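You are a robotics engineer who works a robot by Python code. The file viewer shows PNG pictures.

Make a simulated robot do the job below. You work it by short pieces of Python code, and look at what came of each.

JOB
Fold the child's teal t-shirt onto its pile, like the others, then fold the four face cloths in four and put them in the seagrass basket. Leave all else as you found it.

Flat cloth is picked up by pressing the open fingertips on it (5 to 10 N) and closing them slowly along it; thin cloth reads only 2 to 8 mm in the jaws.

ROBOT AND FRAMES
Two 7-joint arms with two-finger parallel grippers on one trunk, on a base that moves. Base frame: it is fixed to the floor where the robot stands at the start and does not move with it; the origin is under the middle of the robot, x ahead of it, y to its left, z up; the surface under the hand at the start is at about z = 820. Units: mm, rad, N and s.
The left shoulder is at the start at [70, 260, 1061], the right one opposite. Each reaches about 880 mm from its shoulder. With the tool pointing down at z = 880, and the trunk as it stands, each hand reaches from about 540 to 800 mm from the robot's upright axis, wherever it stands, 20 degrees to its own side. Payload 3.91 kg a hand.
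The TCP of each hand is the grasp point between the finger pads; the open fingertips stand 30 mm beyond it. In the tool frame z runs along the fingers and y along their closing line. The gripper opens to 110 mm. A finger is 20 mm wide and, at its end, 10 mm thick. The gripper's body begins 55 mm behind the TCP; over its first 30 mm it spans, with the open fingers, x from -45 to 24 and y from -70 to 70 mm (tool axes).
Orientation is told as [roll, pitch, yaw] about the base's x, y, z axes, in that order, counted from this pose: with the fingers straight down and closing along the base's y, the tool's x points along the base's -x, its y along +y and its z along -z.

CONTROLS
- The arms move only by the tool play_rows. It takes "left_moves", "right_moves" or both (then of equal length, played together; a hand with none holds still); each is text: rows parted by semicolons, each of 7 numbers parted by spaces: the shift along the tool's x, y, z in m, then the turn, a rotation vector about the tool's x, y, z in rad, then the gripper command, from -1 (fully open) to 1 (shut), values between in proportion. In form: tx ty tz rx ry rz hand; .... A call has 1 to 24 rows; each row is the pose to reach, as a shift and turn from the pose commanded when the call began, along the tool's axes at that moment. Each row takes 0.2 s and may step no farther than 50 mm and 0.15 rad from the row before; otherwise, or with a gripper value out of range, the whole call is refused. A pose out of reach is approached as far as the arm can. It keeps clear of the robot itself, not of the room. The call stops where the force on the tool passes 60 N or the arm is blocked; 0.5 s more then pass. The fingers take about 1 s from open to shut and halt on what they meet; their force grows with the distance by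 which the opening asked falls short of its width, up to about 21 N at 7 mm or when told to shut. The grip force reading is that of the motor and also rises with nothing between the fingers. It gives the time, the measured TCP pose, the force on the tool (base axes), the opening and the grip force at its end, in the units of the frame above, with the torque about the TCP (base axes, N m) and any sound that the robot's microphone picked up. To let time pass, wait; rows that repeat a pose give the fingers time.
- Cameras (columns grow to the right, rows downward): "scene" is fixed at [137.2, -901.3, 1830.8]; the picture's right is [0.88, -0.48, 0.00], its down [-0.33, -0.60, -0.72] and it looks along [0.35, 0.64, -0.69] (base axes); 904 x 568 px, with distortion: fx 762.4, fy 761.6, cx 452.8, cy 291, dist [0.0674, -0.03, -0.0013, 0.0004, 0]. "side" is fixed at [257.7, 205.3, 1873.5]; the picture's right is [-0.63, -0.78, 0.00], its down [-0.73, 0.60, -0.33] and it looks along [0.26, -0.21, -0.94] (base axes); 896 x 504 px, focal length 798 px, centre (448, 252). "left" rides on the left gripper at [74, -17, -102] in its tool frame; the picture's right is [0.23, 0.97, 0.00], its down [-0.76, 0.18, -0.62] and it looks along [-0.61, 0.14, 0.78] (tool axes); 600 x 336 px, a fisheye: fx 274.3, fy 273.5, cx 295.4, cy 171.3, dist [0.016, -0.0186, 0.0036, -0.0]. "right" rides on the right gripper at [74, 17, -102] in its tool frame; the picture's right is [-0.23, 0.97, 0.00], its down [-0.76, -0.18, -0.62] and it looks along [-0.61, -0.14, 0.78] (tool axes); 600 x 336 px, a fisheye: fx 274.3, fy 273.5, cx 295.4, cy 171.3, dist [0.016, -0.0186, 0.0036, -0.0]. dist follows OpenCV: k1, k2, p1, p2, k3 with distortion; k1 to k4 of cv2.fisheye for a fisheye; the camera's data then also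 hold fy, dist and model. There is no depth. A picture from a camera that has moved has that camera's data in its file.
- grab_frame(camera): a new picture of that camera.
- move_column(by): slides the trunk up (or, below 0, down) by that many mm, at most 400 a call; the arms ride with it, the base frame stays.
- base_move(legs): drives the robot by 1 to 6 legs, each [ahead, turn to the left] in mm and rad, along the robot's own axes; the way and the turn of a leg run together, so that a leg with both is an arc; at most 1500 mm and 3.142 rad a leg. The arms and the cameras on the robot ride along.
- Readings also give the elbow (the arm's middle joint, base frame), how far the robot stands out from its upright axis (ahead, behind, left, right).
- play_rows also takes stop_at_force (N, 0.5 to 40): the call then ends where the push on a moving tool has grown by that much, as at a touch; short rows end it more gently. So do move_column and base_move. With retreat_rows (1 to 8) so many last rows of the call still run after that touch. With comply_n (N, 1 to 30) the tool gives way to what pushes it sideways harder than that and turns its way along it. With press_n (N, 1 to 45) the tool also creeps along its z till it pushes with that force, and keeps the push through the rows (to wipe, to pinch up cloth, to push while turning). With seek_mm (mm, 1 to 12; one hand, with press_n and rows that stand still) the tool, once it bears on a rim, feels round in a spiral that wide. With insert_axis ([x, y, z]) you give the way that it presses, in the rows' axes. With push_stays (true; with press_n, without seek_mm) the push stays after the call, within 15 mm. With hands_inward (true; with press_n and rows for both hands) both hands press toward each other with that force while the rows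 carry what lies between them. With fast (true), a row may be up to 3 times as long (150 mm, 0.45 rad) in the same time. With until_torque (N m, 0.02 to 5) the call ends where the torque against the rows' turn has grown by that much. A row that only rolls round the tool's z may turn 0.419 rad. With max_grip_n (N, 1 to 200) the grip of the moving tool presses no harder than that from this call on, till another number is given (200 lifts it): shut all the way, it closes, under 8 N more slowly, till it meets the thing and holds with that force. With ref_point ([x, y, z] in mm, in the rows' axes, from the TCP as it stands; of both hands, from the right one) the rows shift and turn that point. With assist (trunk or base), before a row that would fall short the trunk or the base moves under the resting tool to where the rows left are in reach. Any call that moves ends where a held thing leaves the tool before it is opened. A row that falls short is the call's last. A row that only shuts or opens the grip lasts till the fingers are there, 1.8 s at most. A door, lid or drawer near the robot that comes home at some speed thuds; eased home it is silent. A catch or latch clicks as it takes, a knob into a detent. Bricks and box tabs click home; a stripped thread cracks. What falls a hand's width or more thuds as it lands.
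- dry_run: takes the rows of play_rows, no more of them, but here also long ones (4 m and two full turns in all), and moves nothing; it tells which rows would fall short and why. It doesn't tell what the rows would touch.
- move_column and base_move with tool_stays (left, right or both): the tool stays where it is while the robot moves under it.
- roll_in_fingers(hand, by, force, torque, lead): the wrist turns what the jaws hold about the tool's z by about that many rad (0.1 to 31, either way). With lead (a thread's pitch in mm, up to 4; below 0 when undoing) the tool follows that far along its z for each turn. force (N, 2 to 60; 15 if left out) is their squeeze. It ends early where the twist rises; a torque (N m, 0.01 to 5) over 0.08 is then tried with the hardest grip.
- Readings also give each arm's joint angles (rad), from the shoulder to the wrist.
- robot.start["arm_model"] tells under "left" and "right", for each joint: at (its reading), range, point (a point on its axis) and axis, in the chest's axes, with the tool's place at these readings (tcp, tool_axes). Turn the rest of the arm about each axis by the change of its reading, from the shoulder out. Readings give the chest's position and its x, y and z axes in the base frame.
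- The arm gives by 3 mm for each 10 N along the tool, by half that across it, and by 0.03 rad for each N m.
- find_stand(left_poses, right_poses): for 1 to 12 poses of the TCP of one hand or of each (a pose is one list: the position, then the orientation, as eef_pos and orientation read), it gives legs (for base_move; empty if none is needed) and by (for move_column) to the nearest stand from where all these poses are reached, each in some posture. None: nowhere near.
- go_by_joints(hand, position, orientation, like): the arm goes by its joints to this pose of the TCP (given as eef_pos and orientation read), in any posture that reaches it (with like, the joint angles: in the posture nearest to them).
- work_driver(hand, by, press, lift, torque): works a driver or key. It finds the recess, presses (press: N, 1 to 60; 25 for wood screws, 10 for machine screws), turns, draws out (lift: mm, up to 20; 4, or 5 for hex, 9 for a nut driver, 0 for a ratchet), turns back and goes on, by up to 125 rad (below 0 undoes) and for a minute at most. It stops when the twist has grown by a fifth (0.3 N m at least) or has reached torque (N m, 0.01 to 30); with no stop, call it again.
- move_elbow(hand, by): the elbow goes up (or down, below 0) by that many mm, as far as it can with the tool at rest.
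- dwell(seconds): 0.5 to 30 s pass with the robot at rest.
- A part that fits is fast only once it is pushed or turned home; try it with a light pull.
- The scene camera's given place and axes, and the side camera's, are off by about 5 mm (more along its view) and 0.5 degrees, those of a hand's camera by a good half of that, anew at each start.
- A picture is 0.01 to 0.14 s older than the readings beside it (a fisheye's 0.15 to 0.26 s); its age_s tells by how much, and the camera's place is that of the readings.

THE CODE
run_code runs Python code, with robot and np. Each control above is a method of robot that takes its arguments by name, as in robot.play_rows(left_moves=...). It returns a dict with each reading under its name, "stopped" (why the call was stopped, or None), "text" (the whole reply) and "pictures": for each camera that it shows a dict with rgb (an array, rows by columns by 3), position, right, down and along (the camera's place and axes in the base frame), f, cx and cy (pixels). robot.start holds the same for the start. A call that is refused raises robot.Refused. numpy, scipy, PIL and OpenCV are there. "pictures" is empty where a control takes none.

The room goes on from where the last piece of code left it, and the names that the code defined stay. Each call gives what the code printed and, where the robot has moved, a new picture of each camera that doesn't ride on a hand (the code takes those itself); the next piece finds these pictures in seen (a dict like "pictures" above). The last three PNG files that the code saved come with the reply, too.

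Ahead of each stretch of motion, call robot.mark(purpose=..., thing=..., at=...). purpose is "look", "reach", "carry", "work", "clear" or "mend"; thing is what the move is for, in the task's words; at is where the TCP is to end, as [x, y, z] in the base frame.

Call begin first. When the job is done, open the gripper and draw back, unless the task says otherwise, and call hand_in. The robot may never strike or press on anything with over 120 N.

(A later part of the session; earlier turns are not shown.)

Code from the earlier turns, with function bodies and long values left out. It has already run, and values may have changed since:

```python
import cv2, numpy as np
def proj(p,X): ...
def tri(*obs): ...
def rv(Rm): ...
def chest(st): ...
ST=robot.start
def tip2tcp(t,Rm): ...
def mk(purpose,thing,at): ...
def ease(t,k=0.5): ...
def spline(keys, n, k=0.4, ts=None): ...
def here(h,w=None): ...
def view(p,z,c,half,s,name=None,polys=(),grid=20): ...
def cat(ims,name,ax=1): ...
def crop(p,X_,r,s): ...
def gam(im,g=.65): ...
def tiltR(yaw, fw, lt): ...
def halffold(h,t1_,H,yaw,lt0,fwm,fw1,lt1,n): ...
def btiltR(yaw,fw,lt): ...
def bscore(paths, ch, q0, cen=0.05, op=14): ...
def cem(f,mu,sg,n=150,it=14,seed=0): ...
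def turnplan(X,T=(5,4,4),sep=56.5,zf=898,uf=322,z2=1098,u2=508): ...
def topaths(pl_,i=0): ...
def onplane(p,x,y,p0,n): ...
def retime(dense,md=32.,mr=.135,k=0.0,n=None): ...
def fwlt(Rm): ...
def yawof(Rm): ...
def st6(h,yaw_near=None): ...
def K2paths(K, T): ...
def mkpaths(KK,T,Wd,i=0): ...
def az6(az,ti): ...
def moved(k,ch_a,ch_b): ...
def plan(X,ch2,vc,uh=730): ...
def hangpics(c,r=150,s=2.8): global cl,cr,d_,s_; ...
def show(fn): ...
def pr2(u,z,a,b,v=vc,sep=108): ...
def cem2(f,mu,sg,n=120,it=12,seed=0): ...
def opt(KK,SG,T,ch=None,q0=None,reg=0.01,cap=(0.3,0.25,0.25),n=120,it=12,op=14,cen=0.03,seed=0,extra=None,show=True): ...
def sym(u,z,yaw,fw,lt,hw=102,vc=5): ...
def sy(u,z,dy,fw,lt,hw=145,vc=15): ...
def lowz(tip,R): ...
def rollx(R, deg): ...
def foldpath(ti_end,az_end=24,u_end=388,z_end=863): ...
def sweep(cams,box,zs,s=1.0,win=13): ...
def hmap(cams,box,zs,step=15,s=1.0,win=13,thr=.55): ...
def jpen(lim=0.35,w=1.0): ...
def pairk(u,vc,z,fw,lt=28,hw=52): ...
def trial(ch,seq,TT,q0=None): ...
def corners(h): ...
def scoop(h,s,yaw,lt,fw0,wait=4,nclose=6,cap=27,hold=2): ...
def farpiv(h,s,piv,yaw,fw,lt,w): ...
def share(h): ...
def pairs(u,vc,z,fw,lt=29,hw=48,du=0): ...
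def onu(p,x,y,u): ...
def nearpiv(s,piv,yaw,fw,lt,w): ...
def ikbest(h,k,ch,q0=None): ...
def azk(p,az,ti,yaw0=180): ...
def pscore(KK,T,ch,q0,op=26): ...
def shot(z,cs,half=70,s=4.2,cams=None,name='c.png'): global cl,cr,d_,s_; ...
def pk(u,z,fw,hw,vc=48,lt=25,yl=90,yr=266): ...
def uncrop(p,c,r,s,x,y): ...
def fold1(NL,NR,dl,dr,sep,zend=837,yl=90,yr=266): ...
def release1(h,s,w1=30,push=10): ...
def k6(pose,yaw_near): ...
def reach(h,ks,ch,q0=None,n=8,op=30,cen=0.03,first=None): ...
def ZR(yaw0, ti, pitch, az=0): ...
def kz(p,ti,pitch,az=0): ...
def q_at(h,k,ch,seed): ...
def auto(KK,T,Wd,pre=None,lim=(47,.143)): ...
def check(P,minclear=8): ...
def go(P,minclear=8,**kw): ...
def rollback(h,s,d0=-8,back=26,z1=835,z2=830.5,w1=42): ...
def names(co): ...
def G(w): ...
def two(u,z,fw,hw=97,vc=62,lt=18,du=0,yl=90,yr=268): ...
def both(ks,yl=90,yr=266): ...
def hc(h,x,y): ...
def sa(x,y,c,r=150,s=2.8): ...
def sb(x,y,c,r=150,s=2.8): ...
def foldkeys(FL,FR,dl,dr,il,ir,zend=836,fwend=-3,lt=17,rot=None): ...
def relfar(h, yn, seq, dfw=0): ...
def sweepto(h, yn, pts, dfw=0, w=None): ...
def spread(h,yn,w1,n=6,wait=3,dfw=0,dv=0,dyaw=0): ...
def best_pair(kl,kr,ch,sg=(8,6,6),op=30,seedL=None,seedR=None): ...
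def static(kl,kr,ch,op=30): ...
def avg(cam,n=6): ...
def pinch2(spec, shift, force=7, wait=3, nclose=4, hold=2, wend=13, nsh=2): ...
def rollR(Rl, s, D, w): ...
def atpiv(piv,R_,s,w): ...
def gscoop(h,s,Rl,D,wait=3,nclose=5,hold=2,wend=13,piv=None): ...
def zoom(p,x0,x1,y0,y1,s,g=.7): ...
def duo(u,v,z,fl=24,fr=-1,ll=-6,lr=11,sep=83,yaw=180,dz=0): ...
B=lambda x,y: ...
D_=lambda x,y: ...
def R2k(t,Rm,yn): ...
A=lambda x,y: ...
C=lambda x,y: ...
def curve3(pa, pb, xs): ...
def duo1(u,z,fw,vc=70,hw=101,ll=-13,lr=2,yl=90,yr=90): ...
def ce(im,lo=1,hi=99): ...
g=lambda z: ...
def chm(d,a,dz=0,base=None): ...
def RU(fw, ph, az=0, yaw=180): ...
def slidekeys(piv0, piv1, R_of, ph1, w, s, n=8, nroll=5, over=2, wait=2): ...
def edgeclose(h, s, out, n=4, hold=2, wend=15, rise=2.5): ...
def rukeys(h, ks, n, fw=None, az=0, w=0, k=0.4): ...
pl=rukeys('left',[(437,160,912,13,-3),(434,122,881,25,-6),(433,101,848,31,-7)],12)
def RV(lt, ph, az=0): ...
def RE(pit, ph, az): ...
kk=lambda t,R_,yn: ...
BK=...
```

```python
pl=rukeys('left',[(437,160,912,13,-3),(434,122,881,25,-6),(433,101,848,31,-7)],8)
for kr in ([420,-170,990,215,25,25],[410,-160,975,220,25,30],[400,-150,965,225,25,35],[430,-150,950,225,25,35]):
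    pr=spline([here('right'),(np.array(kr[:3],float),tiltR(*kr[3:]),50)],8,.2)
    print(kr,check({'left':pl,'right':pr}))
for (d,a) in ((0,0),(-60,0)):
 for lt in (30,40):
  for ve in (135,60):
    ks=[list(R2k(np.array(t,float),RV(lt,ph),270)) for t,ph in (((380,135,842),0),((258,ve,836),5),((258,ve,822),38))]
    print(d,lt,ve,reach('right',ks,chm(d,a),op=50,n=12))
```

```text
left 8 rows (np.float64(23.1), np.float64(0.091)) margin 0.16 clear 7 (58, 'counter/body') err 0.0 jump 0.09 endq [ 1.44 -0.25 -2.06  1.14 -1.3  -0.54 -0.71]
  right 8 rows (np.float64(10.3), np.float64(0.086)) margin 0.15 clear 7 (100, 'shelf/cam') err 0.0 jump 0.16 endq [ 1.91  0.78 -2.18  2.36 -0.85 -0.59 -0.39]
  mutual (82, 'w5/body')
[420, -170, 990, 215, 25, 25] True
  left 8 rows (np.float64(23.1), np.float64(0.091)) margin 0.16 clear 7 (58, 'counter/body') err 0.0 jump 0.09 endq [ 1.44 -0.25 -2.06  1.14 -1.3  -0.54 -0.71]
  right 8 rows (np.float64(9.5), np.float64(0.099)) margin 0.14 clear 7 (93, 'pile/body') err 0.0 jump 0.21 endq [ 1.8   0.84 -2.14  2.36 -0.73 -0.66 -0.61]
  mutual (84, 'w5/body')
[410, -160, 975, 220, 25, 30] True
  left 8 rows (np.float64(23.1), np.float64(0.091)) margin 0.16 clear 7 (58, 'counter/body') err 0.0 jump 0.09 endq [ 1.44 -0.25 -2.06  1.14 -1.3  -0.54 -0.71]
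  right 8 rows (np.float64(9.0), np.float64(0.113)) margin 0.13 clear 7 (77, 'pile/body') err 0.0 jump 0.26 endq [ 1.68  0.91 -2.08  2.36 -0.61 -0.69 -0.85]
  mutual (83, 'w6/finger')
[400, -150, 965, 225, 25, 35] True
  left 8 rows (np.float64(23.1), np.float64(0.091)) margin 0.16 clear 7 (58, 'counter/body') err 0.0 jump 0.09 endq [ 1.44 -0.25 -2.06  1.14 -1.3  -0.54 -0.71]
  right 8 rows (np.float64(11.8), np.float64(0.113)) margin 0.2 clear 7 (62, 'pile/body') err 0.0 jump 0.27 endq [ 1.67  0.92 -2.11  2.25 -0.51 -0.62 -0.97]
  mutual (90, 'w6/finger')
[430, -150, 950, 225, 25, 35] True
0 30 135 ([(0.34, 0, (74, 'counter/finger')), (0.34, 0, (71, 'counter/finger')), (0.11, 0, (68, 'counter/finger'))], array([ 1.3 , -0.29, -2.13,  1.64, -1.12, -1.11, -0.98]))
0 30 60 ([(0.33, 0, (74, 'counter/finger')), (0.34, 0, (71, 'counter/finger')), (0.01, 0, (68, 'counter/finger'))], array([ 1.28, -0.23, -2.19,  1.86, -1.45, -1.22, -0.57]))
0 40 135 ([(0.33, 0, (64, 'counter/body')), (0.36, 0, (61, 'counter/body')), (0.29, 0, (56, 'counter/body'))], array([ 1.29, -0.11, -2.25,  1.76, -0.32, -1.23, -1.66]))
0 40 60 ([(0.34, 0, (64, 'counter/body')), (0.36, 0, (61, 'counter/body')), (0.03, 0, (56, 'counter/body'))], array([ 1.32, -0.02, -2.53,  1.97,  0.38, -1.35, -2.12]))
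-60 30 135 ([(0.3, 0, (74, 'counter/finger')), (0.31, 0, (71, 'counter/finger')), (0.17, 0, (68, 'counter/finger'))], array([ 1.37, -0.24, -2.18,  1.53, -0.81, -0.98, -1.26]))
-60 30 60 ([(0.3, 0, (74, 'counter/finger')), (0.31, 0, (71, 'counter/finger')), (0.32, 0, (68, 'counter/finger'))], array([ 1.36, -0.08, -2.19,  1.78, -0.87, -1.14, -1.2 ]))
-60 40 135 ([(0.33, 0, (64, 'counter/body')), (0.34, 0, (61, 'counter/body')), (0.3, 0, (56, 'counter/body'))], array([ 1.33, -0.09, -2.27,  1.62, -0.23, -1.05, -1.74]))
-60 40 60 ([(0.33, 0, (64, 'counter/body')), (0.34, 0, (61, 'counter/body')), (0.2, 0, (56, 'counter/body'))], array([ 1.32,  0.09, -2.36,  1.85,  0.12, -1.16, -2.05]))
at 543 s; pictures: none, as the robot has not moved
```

```python
kr=[415,-165,990,220,25,28]
pr=spline([here('right'),(np.array(kr[:3],float),tiltR(*kr[3:]),50)],8,.2)
r=go({'left':pl,'right':pr})
s_=avg('scene',2); d_=avg('side',2); cl=avg('left',3); cr=avg('right',4)
cat([zoom(cl,100,500,0,260,2.4),gam(crop(cr,(440,130,835),90,4.5),.8)],'b.png')
cat([view(d_,832,(440,150),110,3.5),view(cr,832,(440,150),110,3.5)],'a.png')
```

```text
left 8 rows (np.float64(23.1), np.float64(0.091)) margin 0.16 clear 7 (58, 'counter/body') err 0.0 jump 0.09 endq [ 1.44 -0.25 -2.06  1.14 -1.3  -0.54 -0.71]
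  right 8 rows (np.float64(9.6), np.float64(0.098)) margin 0.14 clear 7 (107, 'shelf/cam') err 0.0 jump 0.19 endq [ 1.88  0.82 -2.15  2.37 -0.8  -0.61 -0.53]
  mutual (83, 'w5/body')
t 545.6 stopped None chest [-125.6 -151.9 1265.6] 23.1
  left tip [433.2 100.4 848.4] z [ 0.4   0.44 -0.8 ] y [-0.1  -0.85 -0.52] op 4.8 gf 20.7 F [-0.2 -0.1 -0.4] q [ 1.45 -0.25 -2.09  1.15 -1.29 -0.52 -0.69] (59, 'counter/body')
  right tip [ 415.3 -166.   990.2] z [ 0.38  0.43 -0.82] y [ 0.66 -0.75 -0.09] op 49.7 gf 0.1 F [ 0.2 -0.3 -0.4] q [ 1.89  0.82 -2.16  2.38 -0.8  -0.61 -0.52] (107, 'shelf/cam')
at 546 s; pictures: scene, side, b.png, a.png
```

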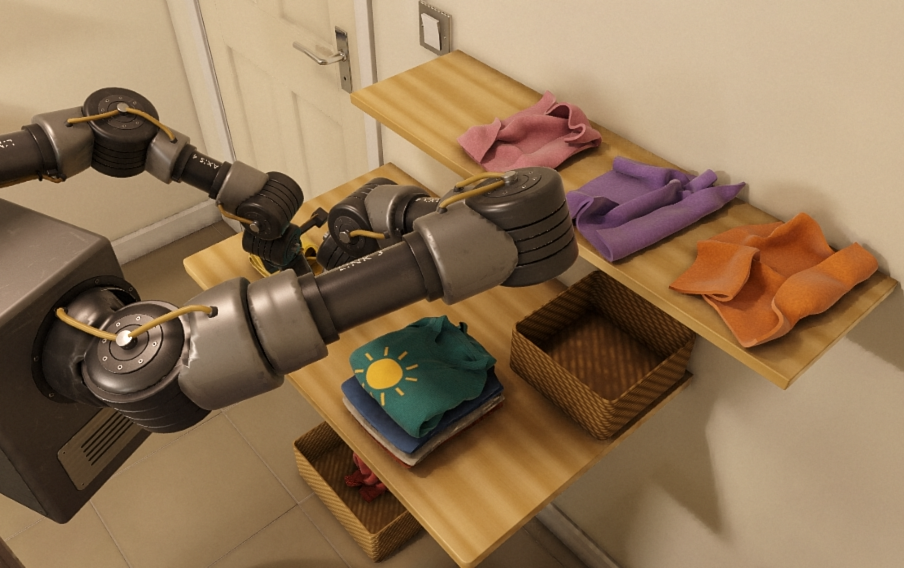

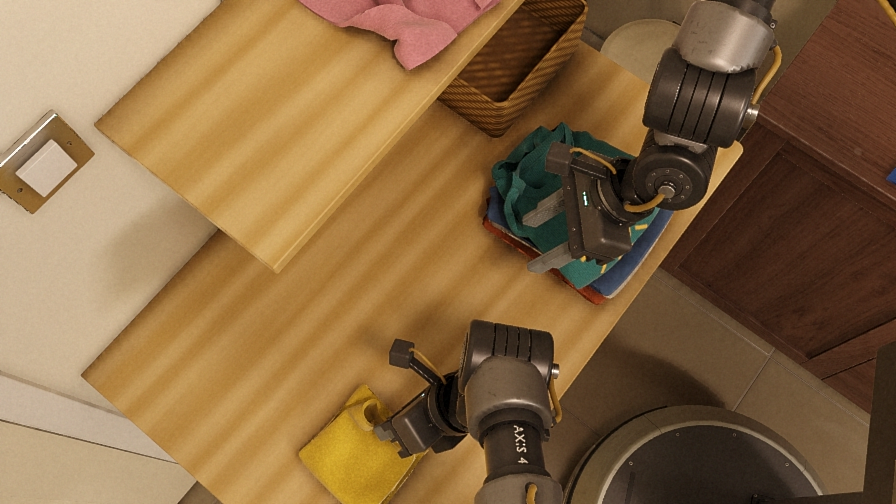

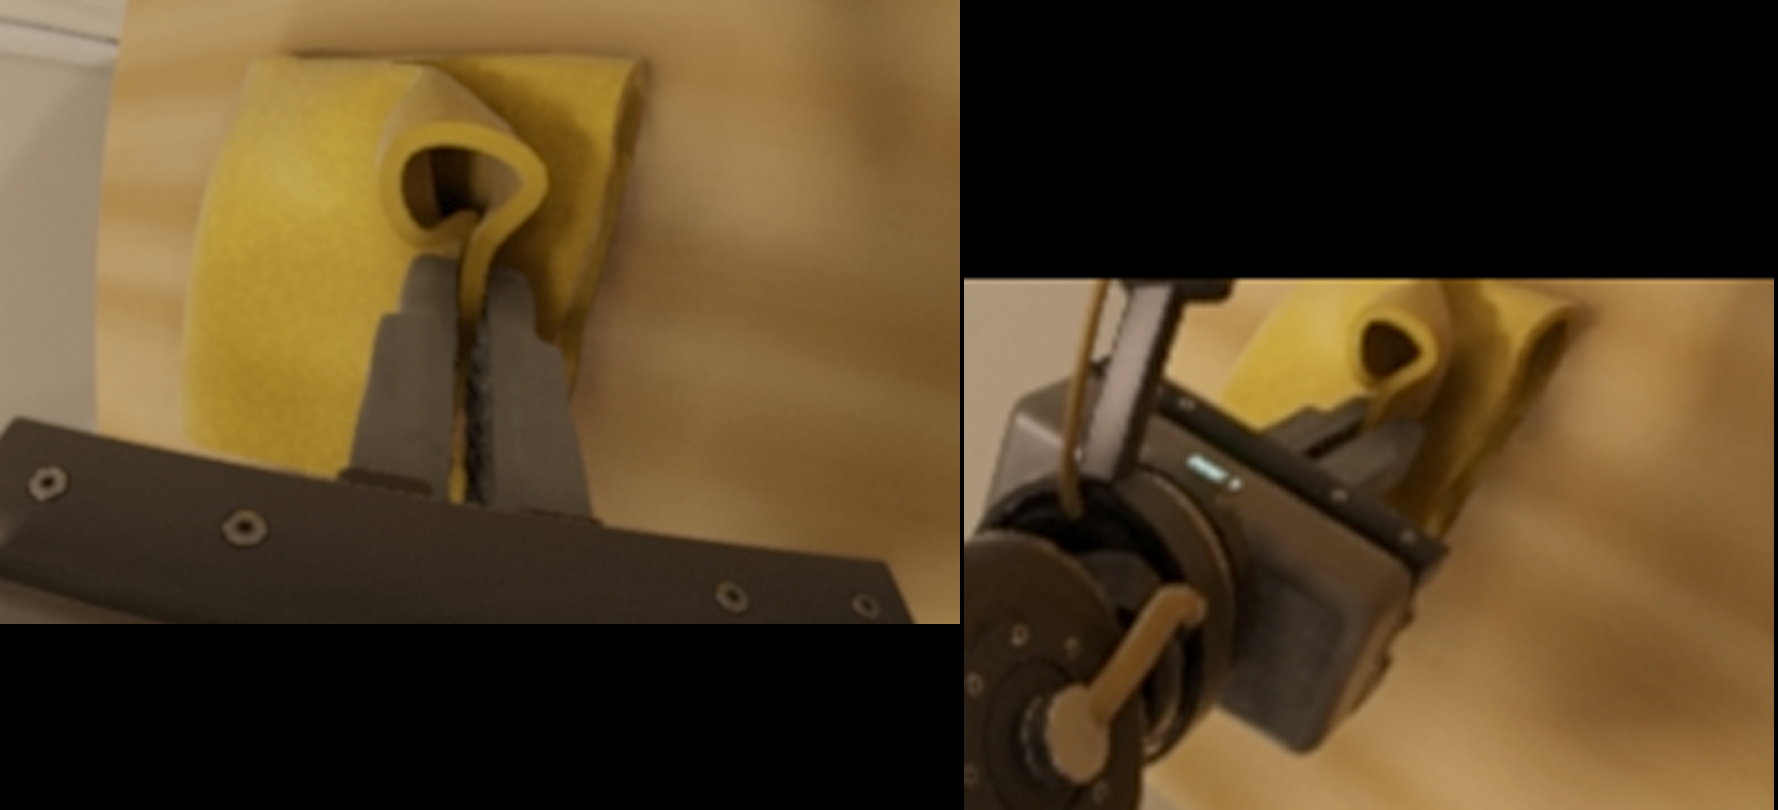

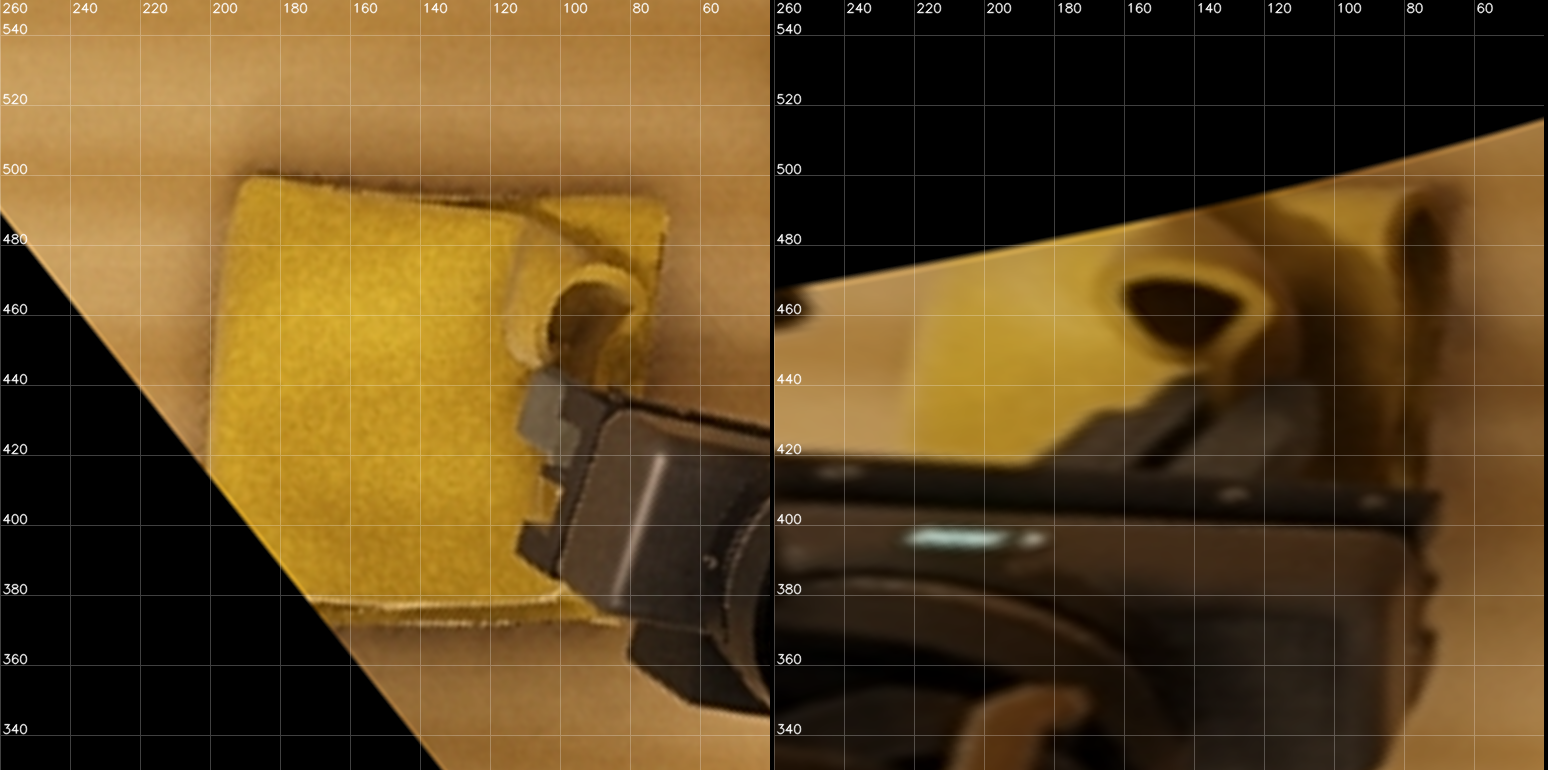

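```python
def letgo(h,w1=24,back=(2,8,22,42),side=(0,0,0),ws=None):
    t,Rm,w0=here(h); ws=ws or [14,w1]+[w1]*(len(back)-2)
    return [(t-Rm[:,2]*b+np.array(side,float)*b/back[-1],Rm,w) for b,w in zip(back,ws)]
mk('clear','yellow face cloth',[405,50,905])
p=letgo('left',side=(6,-14,-4))
r=go({'left':p})
s_=avg('scene',2); d_=avg('side',2); cl=avg('left',3); cr=avg('right',4)
cat([zoom(cl,100,500,0,260,2.4),gam(crop(cr,(440,130,835),90,4.5),.8)],'b.png')
cat([view(d_,836,(440,150),110,3.5),view(cl,836,(440,150),110,3.5)],'a.png')
```

```text
left 4 rows (np.float64(21.6), np.float64(0.0)) margin 0.08 clear 0 (60, 'counter/body') err 0.0 jump 0.05 endq [ 1.5  -0.31 -2.05  1.22 -1.39 -0.49 -0.58]
  mutual (56, 'w5/body')
t 547.0 stopped None chest [-125.6 -151.4 1265.6] 23.1
  left tip [422.6  68.6 877.3] z [ 0.4   0.44 -0.8 ] y [-0.1  -0.85 -0.52] op 23.8 gf 0.1 F [-0.2 -0.4 -0.4] q [ 1.49 -0.3  -2.04  1.21 -1.4  -0.5  -0.59] (88, 'counter/body')
  right tip [ 415.3 -165.5  990.2] z [ 0.38  0.43 -0.82] y [ 0.66 -0.75 -0.09] op 49.7 gf 0.1 F [ 0.4 -0.1 -0.3] q [ 1.89  0.82 -2.16  2.38 -0.8  -0.61 -0.52] (107, 'shelf/cam')
at 547 s; pictures: scene, side, b.png, a.png
```

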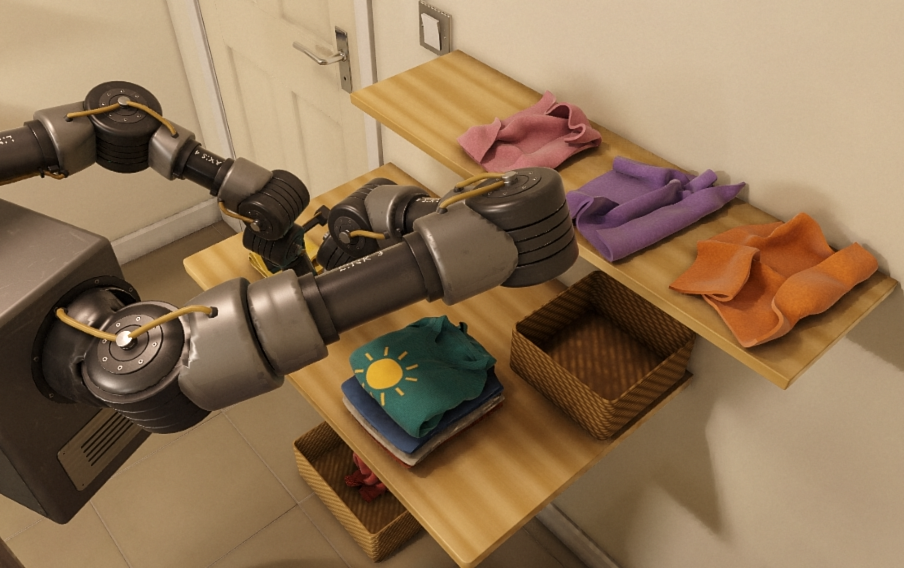

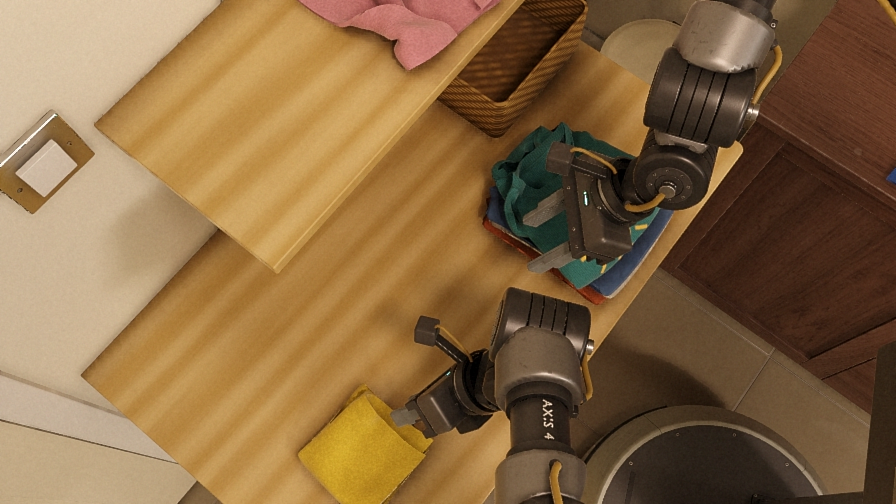

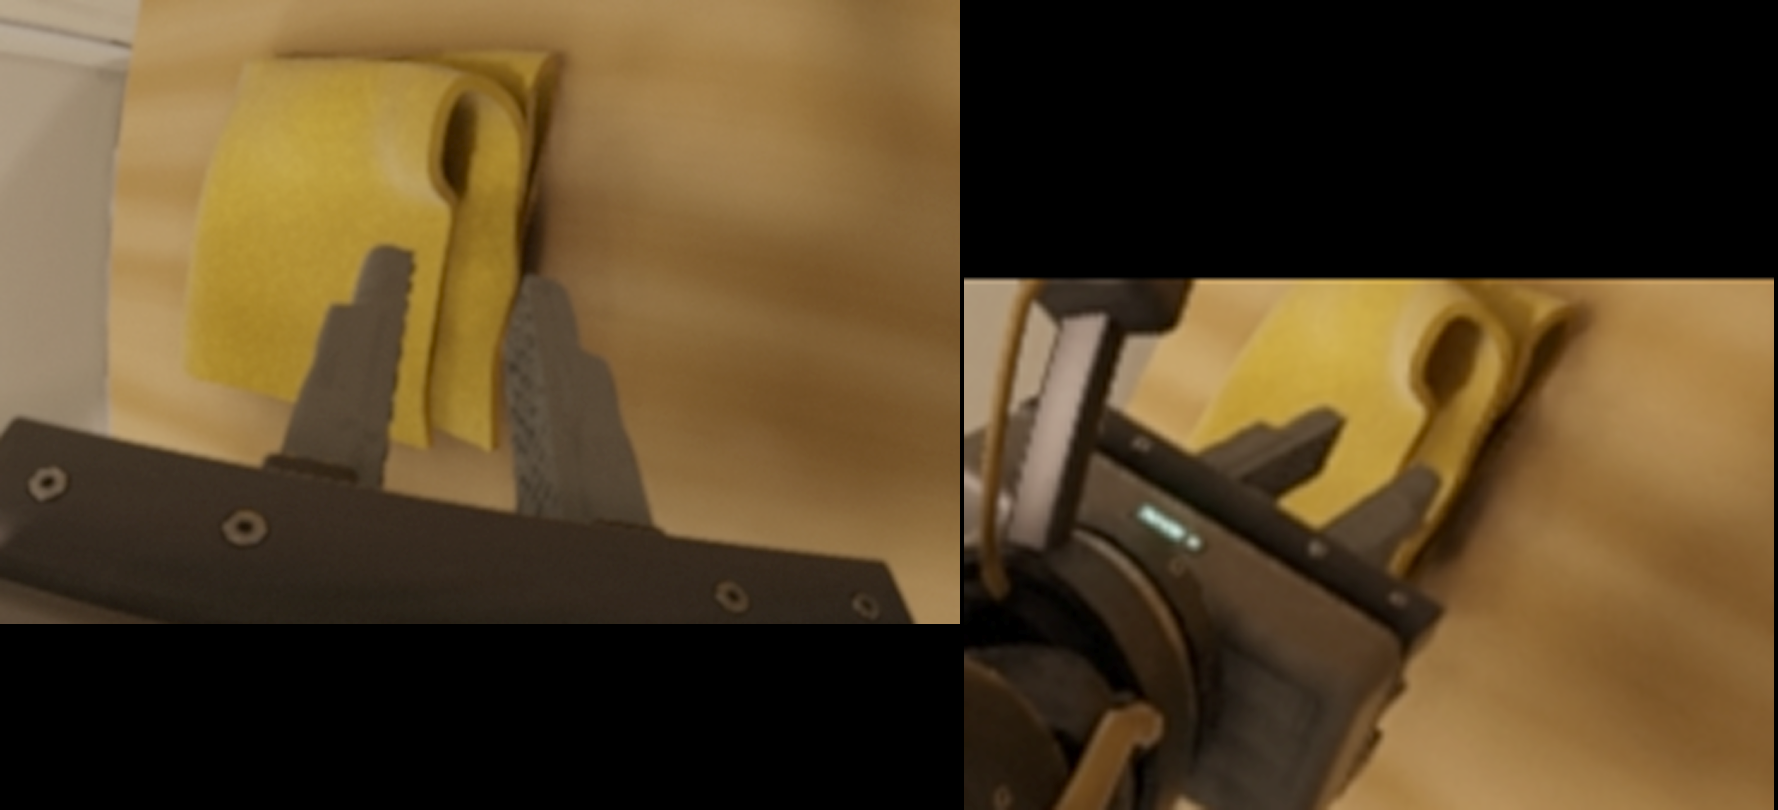

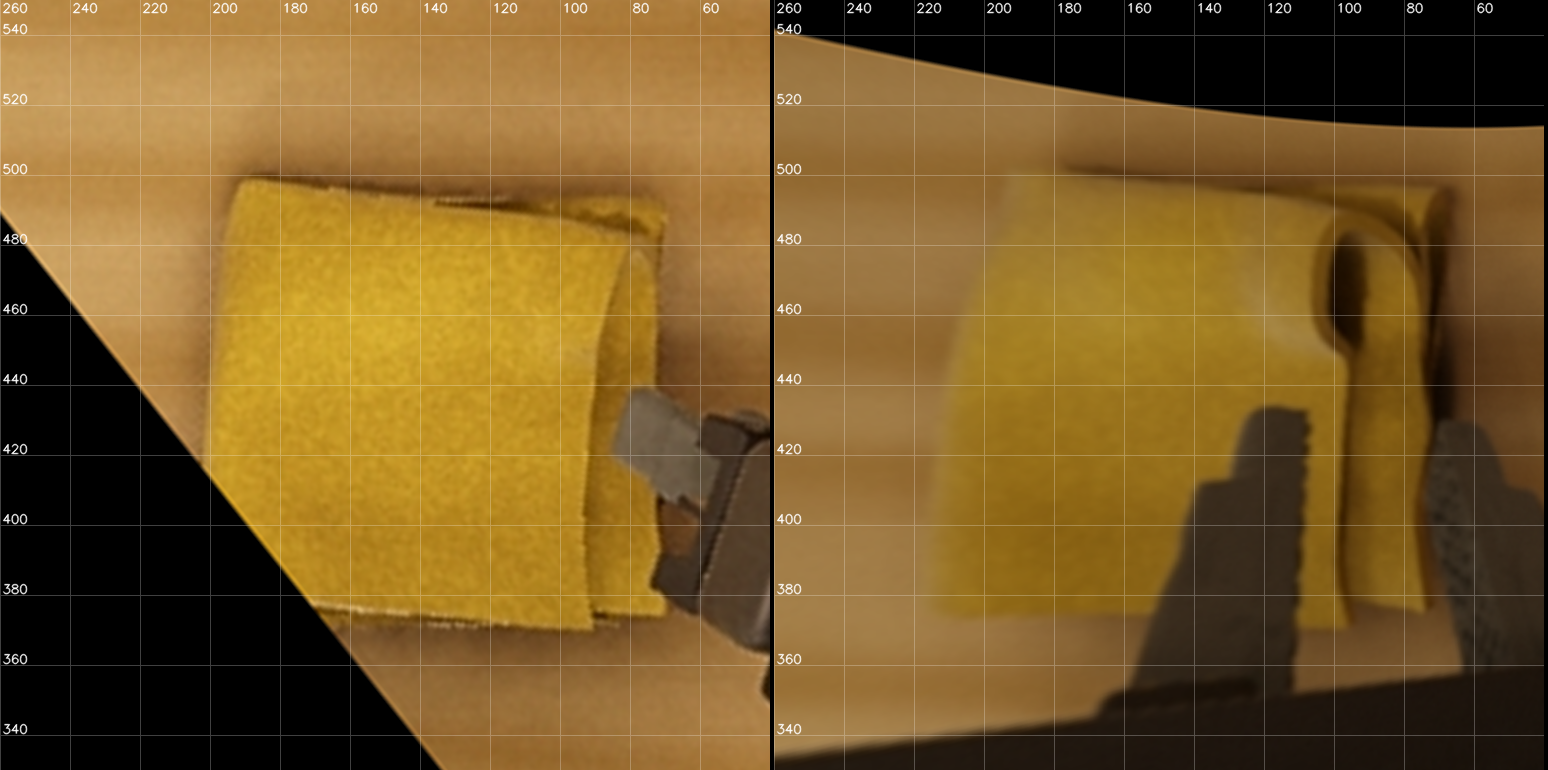

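```python
for (d,a) in ((0,0),(-50,0),(0,10)):
 for lt in (30,35,40,45):
  for ph in (44,52):
    R1=RV(lt,ph); ks=[list(R2k(np.array(t,float),RV(lt,q),270)) for t,q in (((380,150,846),0),((258,150,842),5))]+[list(R2k(atpiv([281,150,840],R1,+1,56),R1,270))]
    print(d,a,lt,ph,reach('right',ks,chm(d,a),op=56,n=12))
print(tri((d_,*proj(d_,[420,140,836])[0]),(cl,*proj(cl,[420,140,836])[0])))
cat([view(d_,850,(440,150),110,3.5),view(cl,850,(440,150),110,3.5)],'a.png')
```

```text
0 0 30 44 ([(0.24, 0, (78, 'counter/finger')), (0.34, 0, (77, 'counter/finger')), (0.09, 0, (68, 'counter/body'))], array([ 1.22, -0.31, -2.09,  1.54, -1.17, -1.22, -1.07]))
0 0 30 52 ([(0.24, 0, (78, 'counter/finger')), (0.34, 0, (77, 'counter/finger')), (0.08, 0, (66, 'counter/body'))], array([ 1.12, -0.32, -2.06,  1.46, -1.24, -1.4 , -1.14]))
0 0 35 44 ([(0.24, 0, (75, 'counter/body')), (0.4, 0, (74, 'counter/body')), (0.19, 0, (62, 'counter/body'))], array([ 1.22, -0.21, -2.12,  1.63, -0.8 , -1.29, -1.4 ]))
0 0 35 52 ([(0.24, 0, (75, 'counter/body')), (0.4, 0, (74, 'counter/body')), (0.17, 0, (59, 'counter/body'))], array([ 1.17, -0.24, -2.17,  1.58, -0.74, -1.43, -1.51]))
0 0 40 44 ([(0.24, 0, (68, 'counter/body')), (0.46, 0, (67, 'counter/body')), (0.24, 0, (54, 'counter/body'))], array([ 1.26, -0.16, -2.27,  1.69, -0.28, -1.3 , -1.76]))
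0 0 40 52 ([(0.24, 0, (68, 'counter/body')), (0.46, 0, (67, 'counter/body')), (0.18, 0, (52, 'counter/body'))], array([ 1.25, -0.22, -2.37,  1.65, -0.16, -1.41, -1.86]))
0 0 45 44 ([(0.24, 0, (60, 'counter/body')), (0.52, 0, (59, 'counter/body')), (0.13, 0, (47, 'counter/body'))], array([ 1.26, -0.14, -2.43,  1.7 ,  0.28, -1.26, -2.15]))
0 0 45 52 ([(0.24, 0, (60, 'counter/body')), (0.52, 0, (59, 'counter/body')), (0.01, 0, (44, 'counter/body'))], array([ 1.2 , -0.19, -2.56,  1.63,  0.66, -1.33, -2.5 ]))
-50 0 30 44 ([(0.25, 0, (78, 'counter/finger')), (0.34, 0, (77, 'counter/finger')), (0.13, 0, (68, 'counter/body'))], array([ 1.29, -0.27, -2.15,  1.46, -0.87, -1.1 , -1.32]))
-50 0 30 52 ([(0.25, 0, (78, 'counter/finger')), (0.34, 0, (77, 'counter/finger')), (0.1, 0, (66, 'counter/body'))], array([ 1.23, -0.3 , -2.17,  1.41, -0.88, -1.25, -1.38]))
-50 0 35 44 ([(0.25, 0, (75, 'counter/body')), (0.4, 0, (74, 'counter/body')), (0.2, 0, (62, 'counter/body'))], array([ 1.29, -0.2 , -2.19,  1.54, -0.57, -1.15, -1.56]))
-50 0 35 52 ([(0.25, 0, (75, 'counter/body')), (0.4, 0, (74, 'counter/body')), (0.17, 0, (59, 'counter/body'))], array([ 1.26, -0.23, -2.25,  1.5 , -0.51, -1.27, -1.65]))
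-50 0 40 44 ([(0.25, 0, (68, 'counter/body')), (0.45, 0, (67, 'counter/body')), (0.26, 0, (54, 'counter/body'))], array([ 1.29, -0.14, -2.28,  1.58, -0.2 , -1.15, -1.83]))
-50 0 40 52 ([(0.25, 0, (68, 'counter/body')), (0.45, 0, (67, 'counter/body')), (0.19, 0, (52, 'counter/body'))], array([ 1.27, -0.19, -2.37,  1.54, -0.08, -1.26, -1.94]))
-50 0 45 44 ([(0.25, 0, (60, 'counter/body')), (0.5, 0, (59, 'counter/body')), (0.22, 0, (47, 'counter/body'))], array([ 1.26, -0.09, -2.35,  1.59,  0.18, -1.11, -2.14]))
-50 0 45 52 ([(0.25, 0, (60, 'counter/body')), (0.5, 0, (59, 'counter/body')), (0.1, 0, (44, 'counter/body'))], array([ 1.25, -0.15, -2.47,  1.54,  0.36, -1.2 , -2.28]))
0 10 30 44 ([(0.23, 0, (68, 'shelf/elbow')), (0.48, 0, (77, 'counter/finger')), (0.01, 0, (68, 'counter/body'))], array([ 1.35, -0.39, -2.34,  1.64, -1.45, -1.05, -0.39]))
0 10 30 52 ([(0.23, 0, (68, 'shelf/elbow')), (0.48, 0, (77, 'counter/finger')), (0.01, 20, (51, 'counter/body'))], array([ 1.28, -0.39, -2.36,  1.52, -1.46, -1.14, -0.49]))
0 10 35 44 ([(0.23, 0, (62, 'shelf/elbow')), (0.49, 0, (74, 'counter/body')), (0.24, 0, (62, 'counter/body'))], array([ 1.09, -0.04, -1.92,  1.71, -1.22, -1.46, -1.14]))
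0 10 35 52 ([(0.23, 0, (62, 'shelf/elbow')), (0.49, 0, (74, 'counter/body')), (0.36, 0, (59, 'counter/body'))], array([ 1.04, -0.04, -1.93,  1.67, -1.1 , -1.61, -1.34]))
0 10 40 44 ([(0.23, 0, (59, 'shelf/elbow')), (0.5, 0, (67, 'counter/body')), (0.34, 0, (54, 'counter/body'))], array([ 1.23,  0.01, -2.22,  1.81, -0.36, -1.44, -1.68]))
0 10 40 52 ([(0.23, 0, (59, 'shelf/elbow')), (0.5, 0, (67, 'counter/body')), (0.23, 0, (52, 'counter/body'))], array([ 1.22, -0.06, -2.33,  1.77, -0.21, -1.55, -1.8 ]))
0 10 45 44 ([(0.23, 0, (57, 'shelf/elbow')), (0.51, 0, (59, 'counter/body')), (0.01, 0, (47, 'counter/body'))], array([ 1.29, -0.05, -2.56,  1.81,  0.51, -1.4 , -2.19]))
0 10 45 52 ([(0.23, 0, (57, 'shelf/elbow')), (0.51, 0, (59, 'counter/body')), (0.01, 83, (40, 'counter/body'))], array([ 1.05, -0.07, -2.56,  1.6 ,  1.46, -1.36, -2.99]))
(array([420., 140., 836.]), [0.0, 0.0])
at 547 s; pictures: a.png
```

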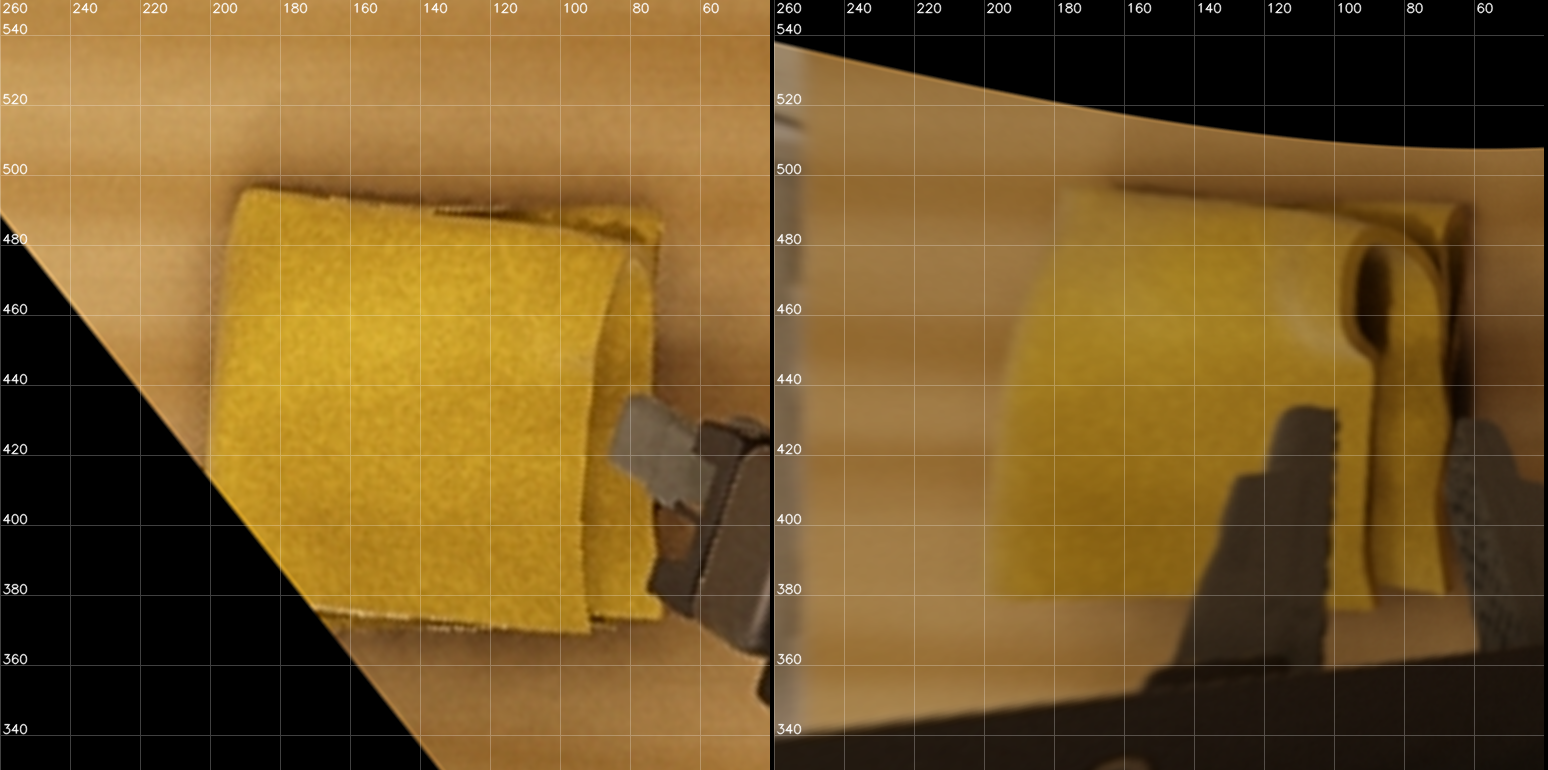

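```python
def atc(c,R_,s,w):
    # tip centre when the low corner of the inner face of finger s is at c
    lowx=-1 if R_[2,0]>0 else 1
    return np.array(c,float)-R_[:,1]*s*w/2-R_[:,0]*lowx*10
def corner(h,s):
    t,Rm,w=here(h); lowx=-1 if Rm[2,0]>0 else 1
    return t+Rm[:,1]*s*w/2+Rm[:,0]*lowx*10
PIT=39; WC=58
R1=RV(PIT,0,-3); tgt=atc([409,139,850],R1,+1,WC)
kr=[st6('right',220),[405,-60,950,242,16,35],list(R2k(tgt+[2,-26,34],R1,270)),list(R2k(tgt,R1,270))]
kl=[st6('left',180),[435,150,950,176,24,15],[445,235,1000,178,26,0],[450,255,1015,178,26,-4]]
P=auto({'left':kl,'right':kr},[4,5,3],{'left':[24,30,36,40],'right':[50,54,WC,WC]})
print(check(P))
```

```text
left 12 rows (np.float64(32.1), np.float64(0.083)) margin 0.1 clear 0 (114, 'counter/body') err 0.0 jump 0.1 endq [ 1.73  0.43 -1.83  1.43 -0.99 -0.04 -0.98]
  right 12 rows (np.float64(44.9), np.float64(0.112)) margin 0.19 clear 3 (74, 'pile/body') err 0.0 jump 0.14 endq [ 1.43  0.15 -2.03  1.45 -0.4  -0.19 -1.47]
  mutual (53, 'body/cam')
True
at 547 s; pictures: none, as the robot has not moved
```

```python
mk('reach','yellow face cloth',tip2tcp(tgt,R1))
r=go(P)
print(corner('right',+1).round(1))
shot(840,[('right',(420,140)),('left',(420,140))],half=100,s=3.8)
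```

```text
left 12 rows (np.float64(32.1), np.float64(0.083)) margin 0.1 clear 0 (114, 'counter/body') err 0.0 jump 0.1 endq [ 1.73  0.43 -1.83  1.43 -0.99 -0.04 -0.98]
  right 12 rows (np.float64(44.9), np.float64(0.112)) margin 0.19 clear 3 (74, 'pile/body') err 0.0 jump 0.14 endq [ 1.43  0.15 -2.03  1.45 -0.4  -0.19 -1.47]
  mutual (53, 'body/cam')
t 549.8 stopped None chest [-125.6 -151.1 1266.9] 23.1
  left tip [ 450.   254.6 1015.9] z [ 0.44 -0.06 -0.9 ] y [-0.05 -1.    0.04] op 39.8 gf 0.1 F [0.3 0.5 0.1] q [ 1.76  0.42 -1.89  1.44 -0.95 -0.02 -0.96] (194, 'shelf/body')
  right tip [379.1 148.6 855.1] z [ 0.03  0.63 -0.78] y [ 1.   -0.04  0.  ] op 56.3 gf 0.1 F [ 0.8  0.2 -0.4] q [ 1.44  0.14 -2.06  1.45 -0.38 -0.19 -1.46] (79, 'counter/body')
[406.9 139.5 849. ]
at 550 s; pictures: scene, side, c.png, b.png
```

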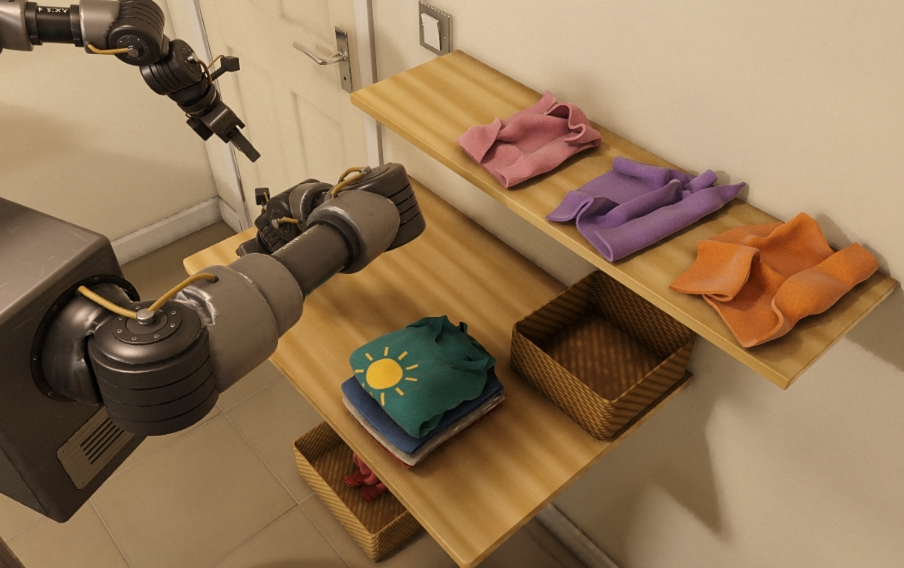

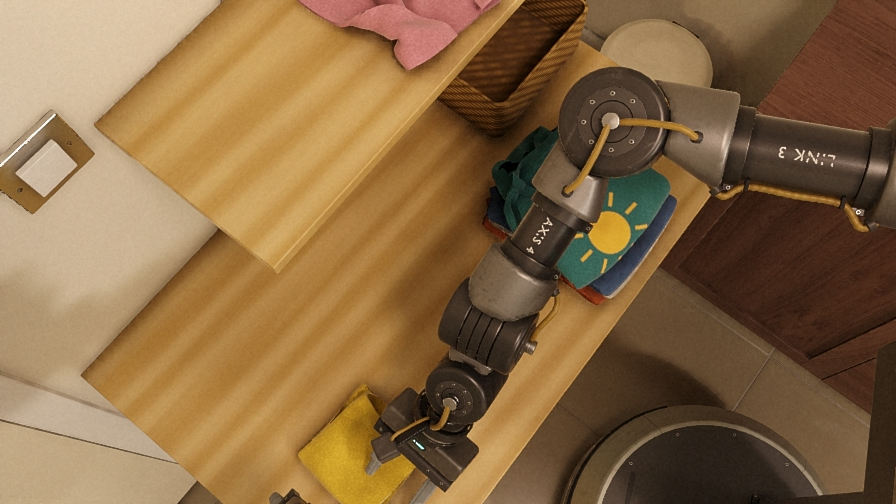

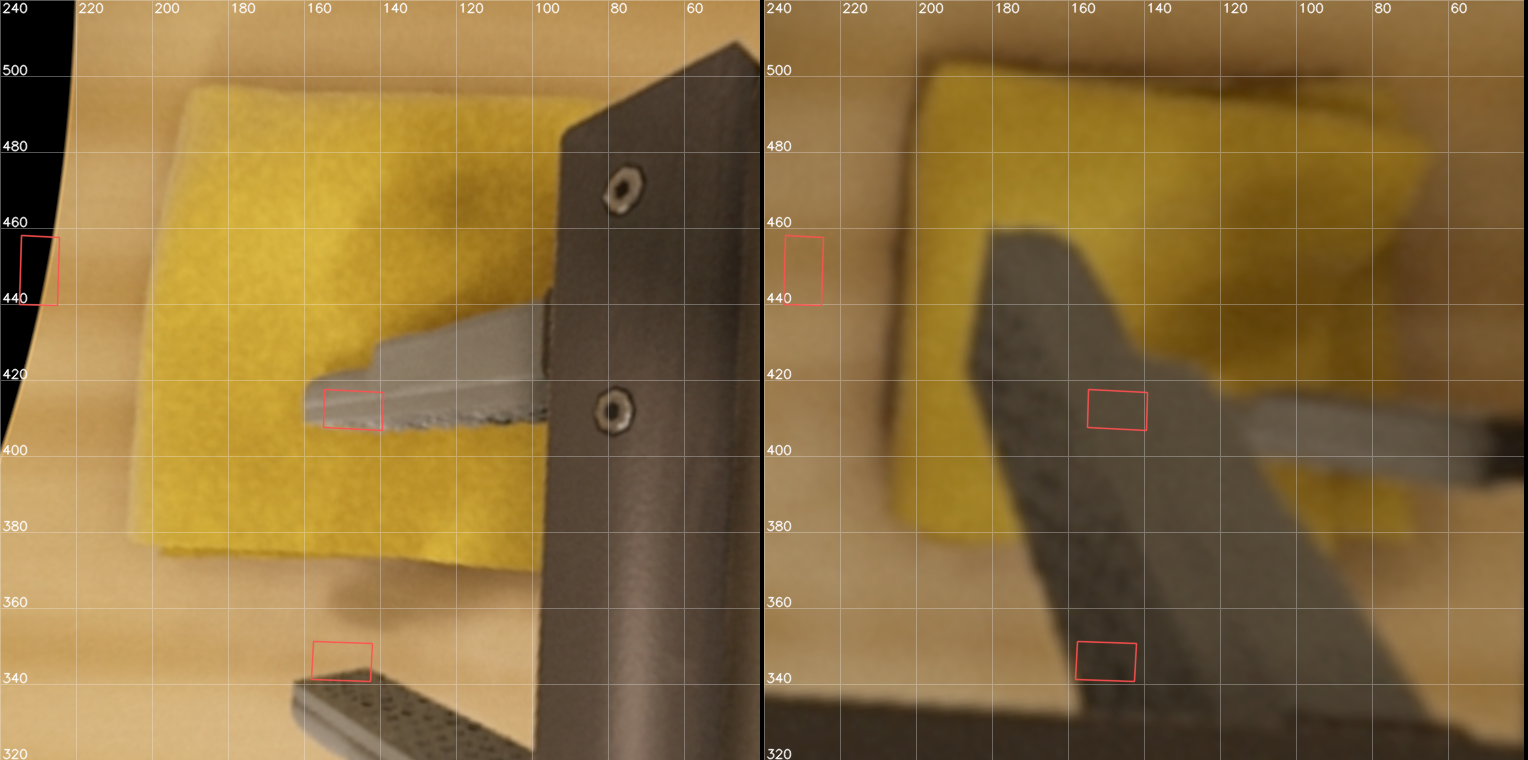

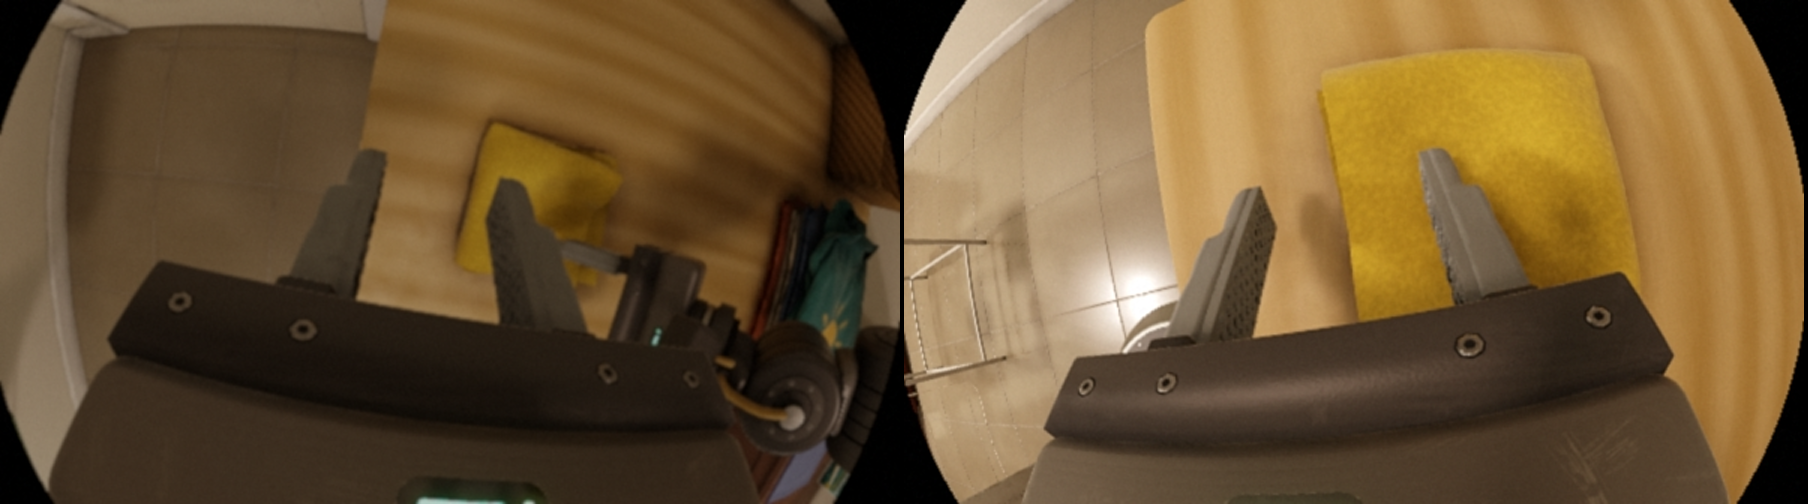

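```python
def slidec(h,s,c0,c1,R_of,ph1,w,n=7,nroll=6,over=3,pre=2):
    R00=R_of(0); out=spline([here(h),(atc(c0,R00,s,w),R00,w)],pre)+[(atc(c0,R00,s,w),R00,w)]
    for i in range(1,n+nroll-over+1):
        a=float(np.clip(ease(min(1,i/n),.5),0,1)); b=float(np.clip((i-(n-over))/nroll,0,1))
        R1=R_of(ph1*b); out.append((atc(np.array(c0)+(np.array(c1)-np.array(c0))*a,R1,s,w),R1,w))
    return out
p=slidec('right',+1,[407.5,139,833],[284,139,832],lambda ph:RV(PIT,ph,-2),48,WC)
for t,Rm,w in p: print((t+Rm[:,1]*w/2-Rm[:,0]*10).round(0),(t-Rm[:,1]*w/2-Rm[:,0]*10).round(0))
r=go({'right':p},press_n=4)
print(corner('right',+1).round(1))
shot(835,[('right',(300,140)),('left',(300,140))],half=100,s=3.8)
```

```text
[407. 139. 841.] [350. 142. 841.]
[408. 139. 833.] [350. 141. 833.]
[408. 139. 833.] [350. 141. 833.]
[395. 139. 833.] [337. 141. 833.]
[378. 139. 833.] [320. 141. 833.]
[357. 139. 833.] [299. 141. 833.]
[335. 139. 832.] [277. 141. 832.]
[314. 139. 832.] [256. 141. 824.]
[296. 139. 832.] [241. 141. 816.]
[284. 139. 832.] [231. 141. 808.]
[284. 139. 832.] [235. 141. 801.]
[284. 139. 832.] [240. 141. 795.]
[284. 139. 832.] [245. 140. 789.]
  right 13 rows (np.float64(25.1), np.float64(0.14)) margin 0.17 clear 12 (56, 'counter/body') err 0.0 jump 0.22 endq [ 1.23 -0.23 -2.26  1.63 -0.58 -1.37 -1.5 ]
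  mutual (85, 'body/cam')
t 553.0 stopped None chest [-126.3 -151.2 1266.9] 23.1
  left tip [ 449.2  254.8 1015.8] z [ 0.44 -0.06 -0.9 ] y [-0.05 -1.    0.04] op 39.8 gf 0.1 F [0.3 0.6 0.2] q [ 1.76  0.42 -1.89  1.44 -0.95 -0.02 -0.96] (194, 'shelf/body')
  right tip [260.4 152.1 812.7] z [ 0.61  0.61 -0.51] y [ 0.66 -0.03  0.75] op 57.6 gf 2.9 F [0.9 1.8 6.7] q [ 1.23 -0.26 -2.28  1.6  -0.59 -1.37 -1.47] (55, 'counter/body')
[283.9 143.3 830.1]
at 553 s; pictures: scene, side, c.png, b.png
```

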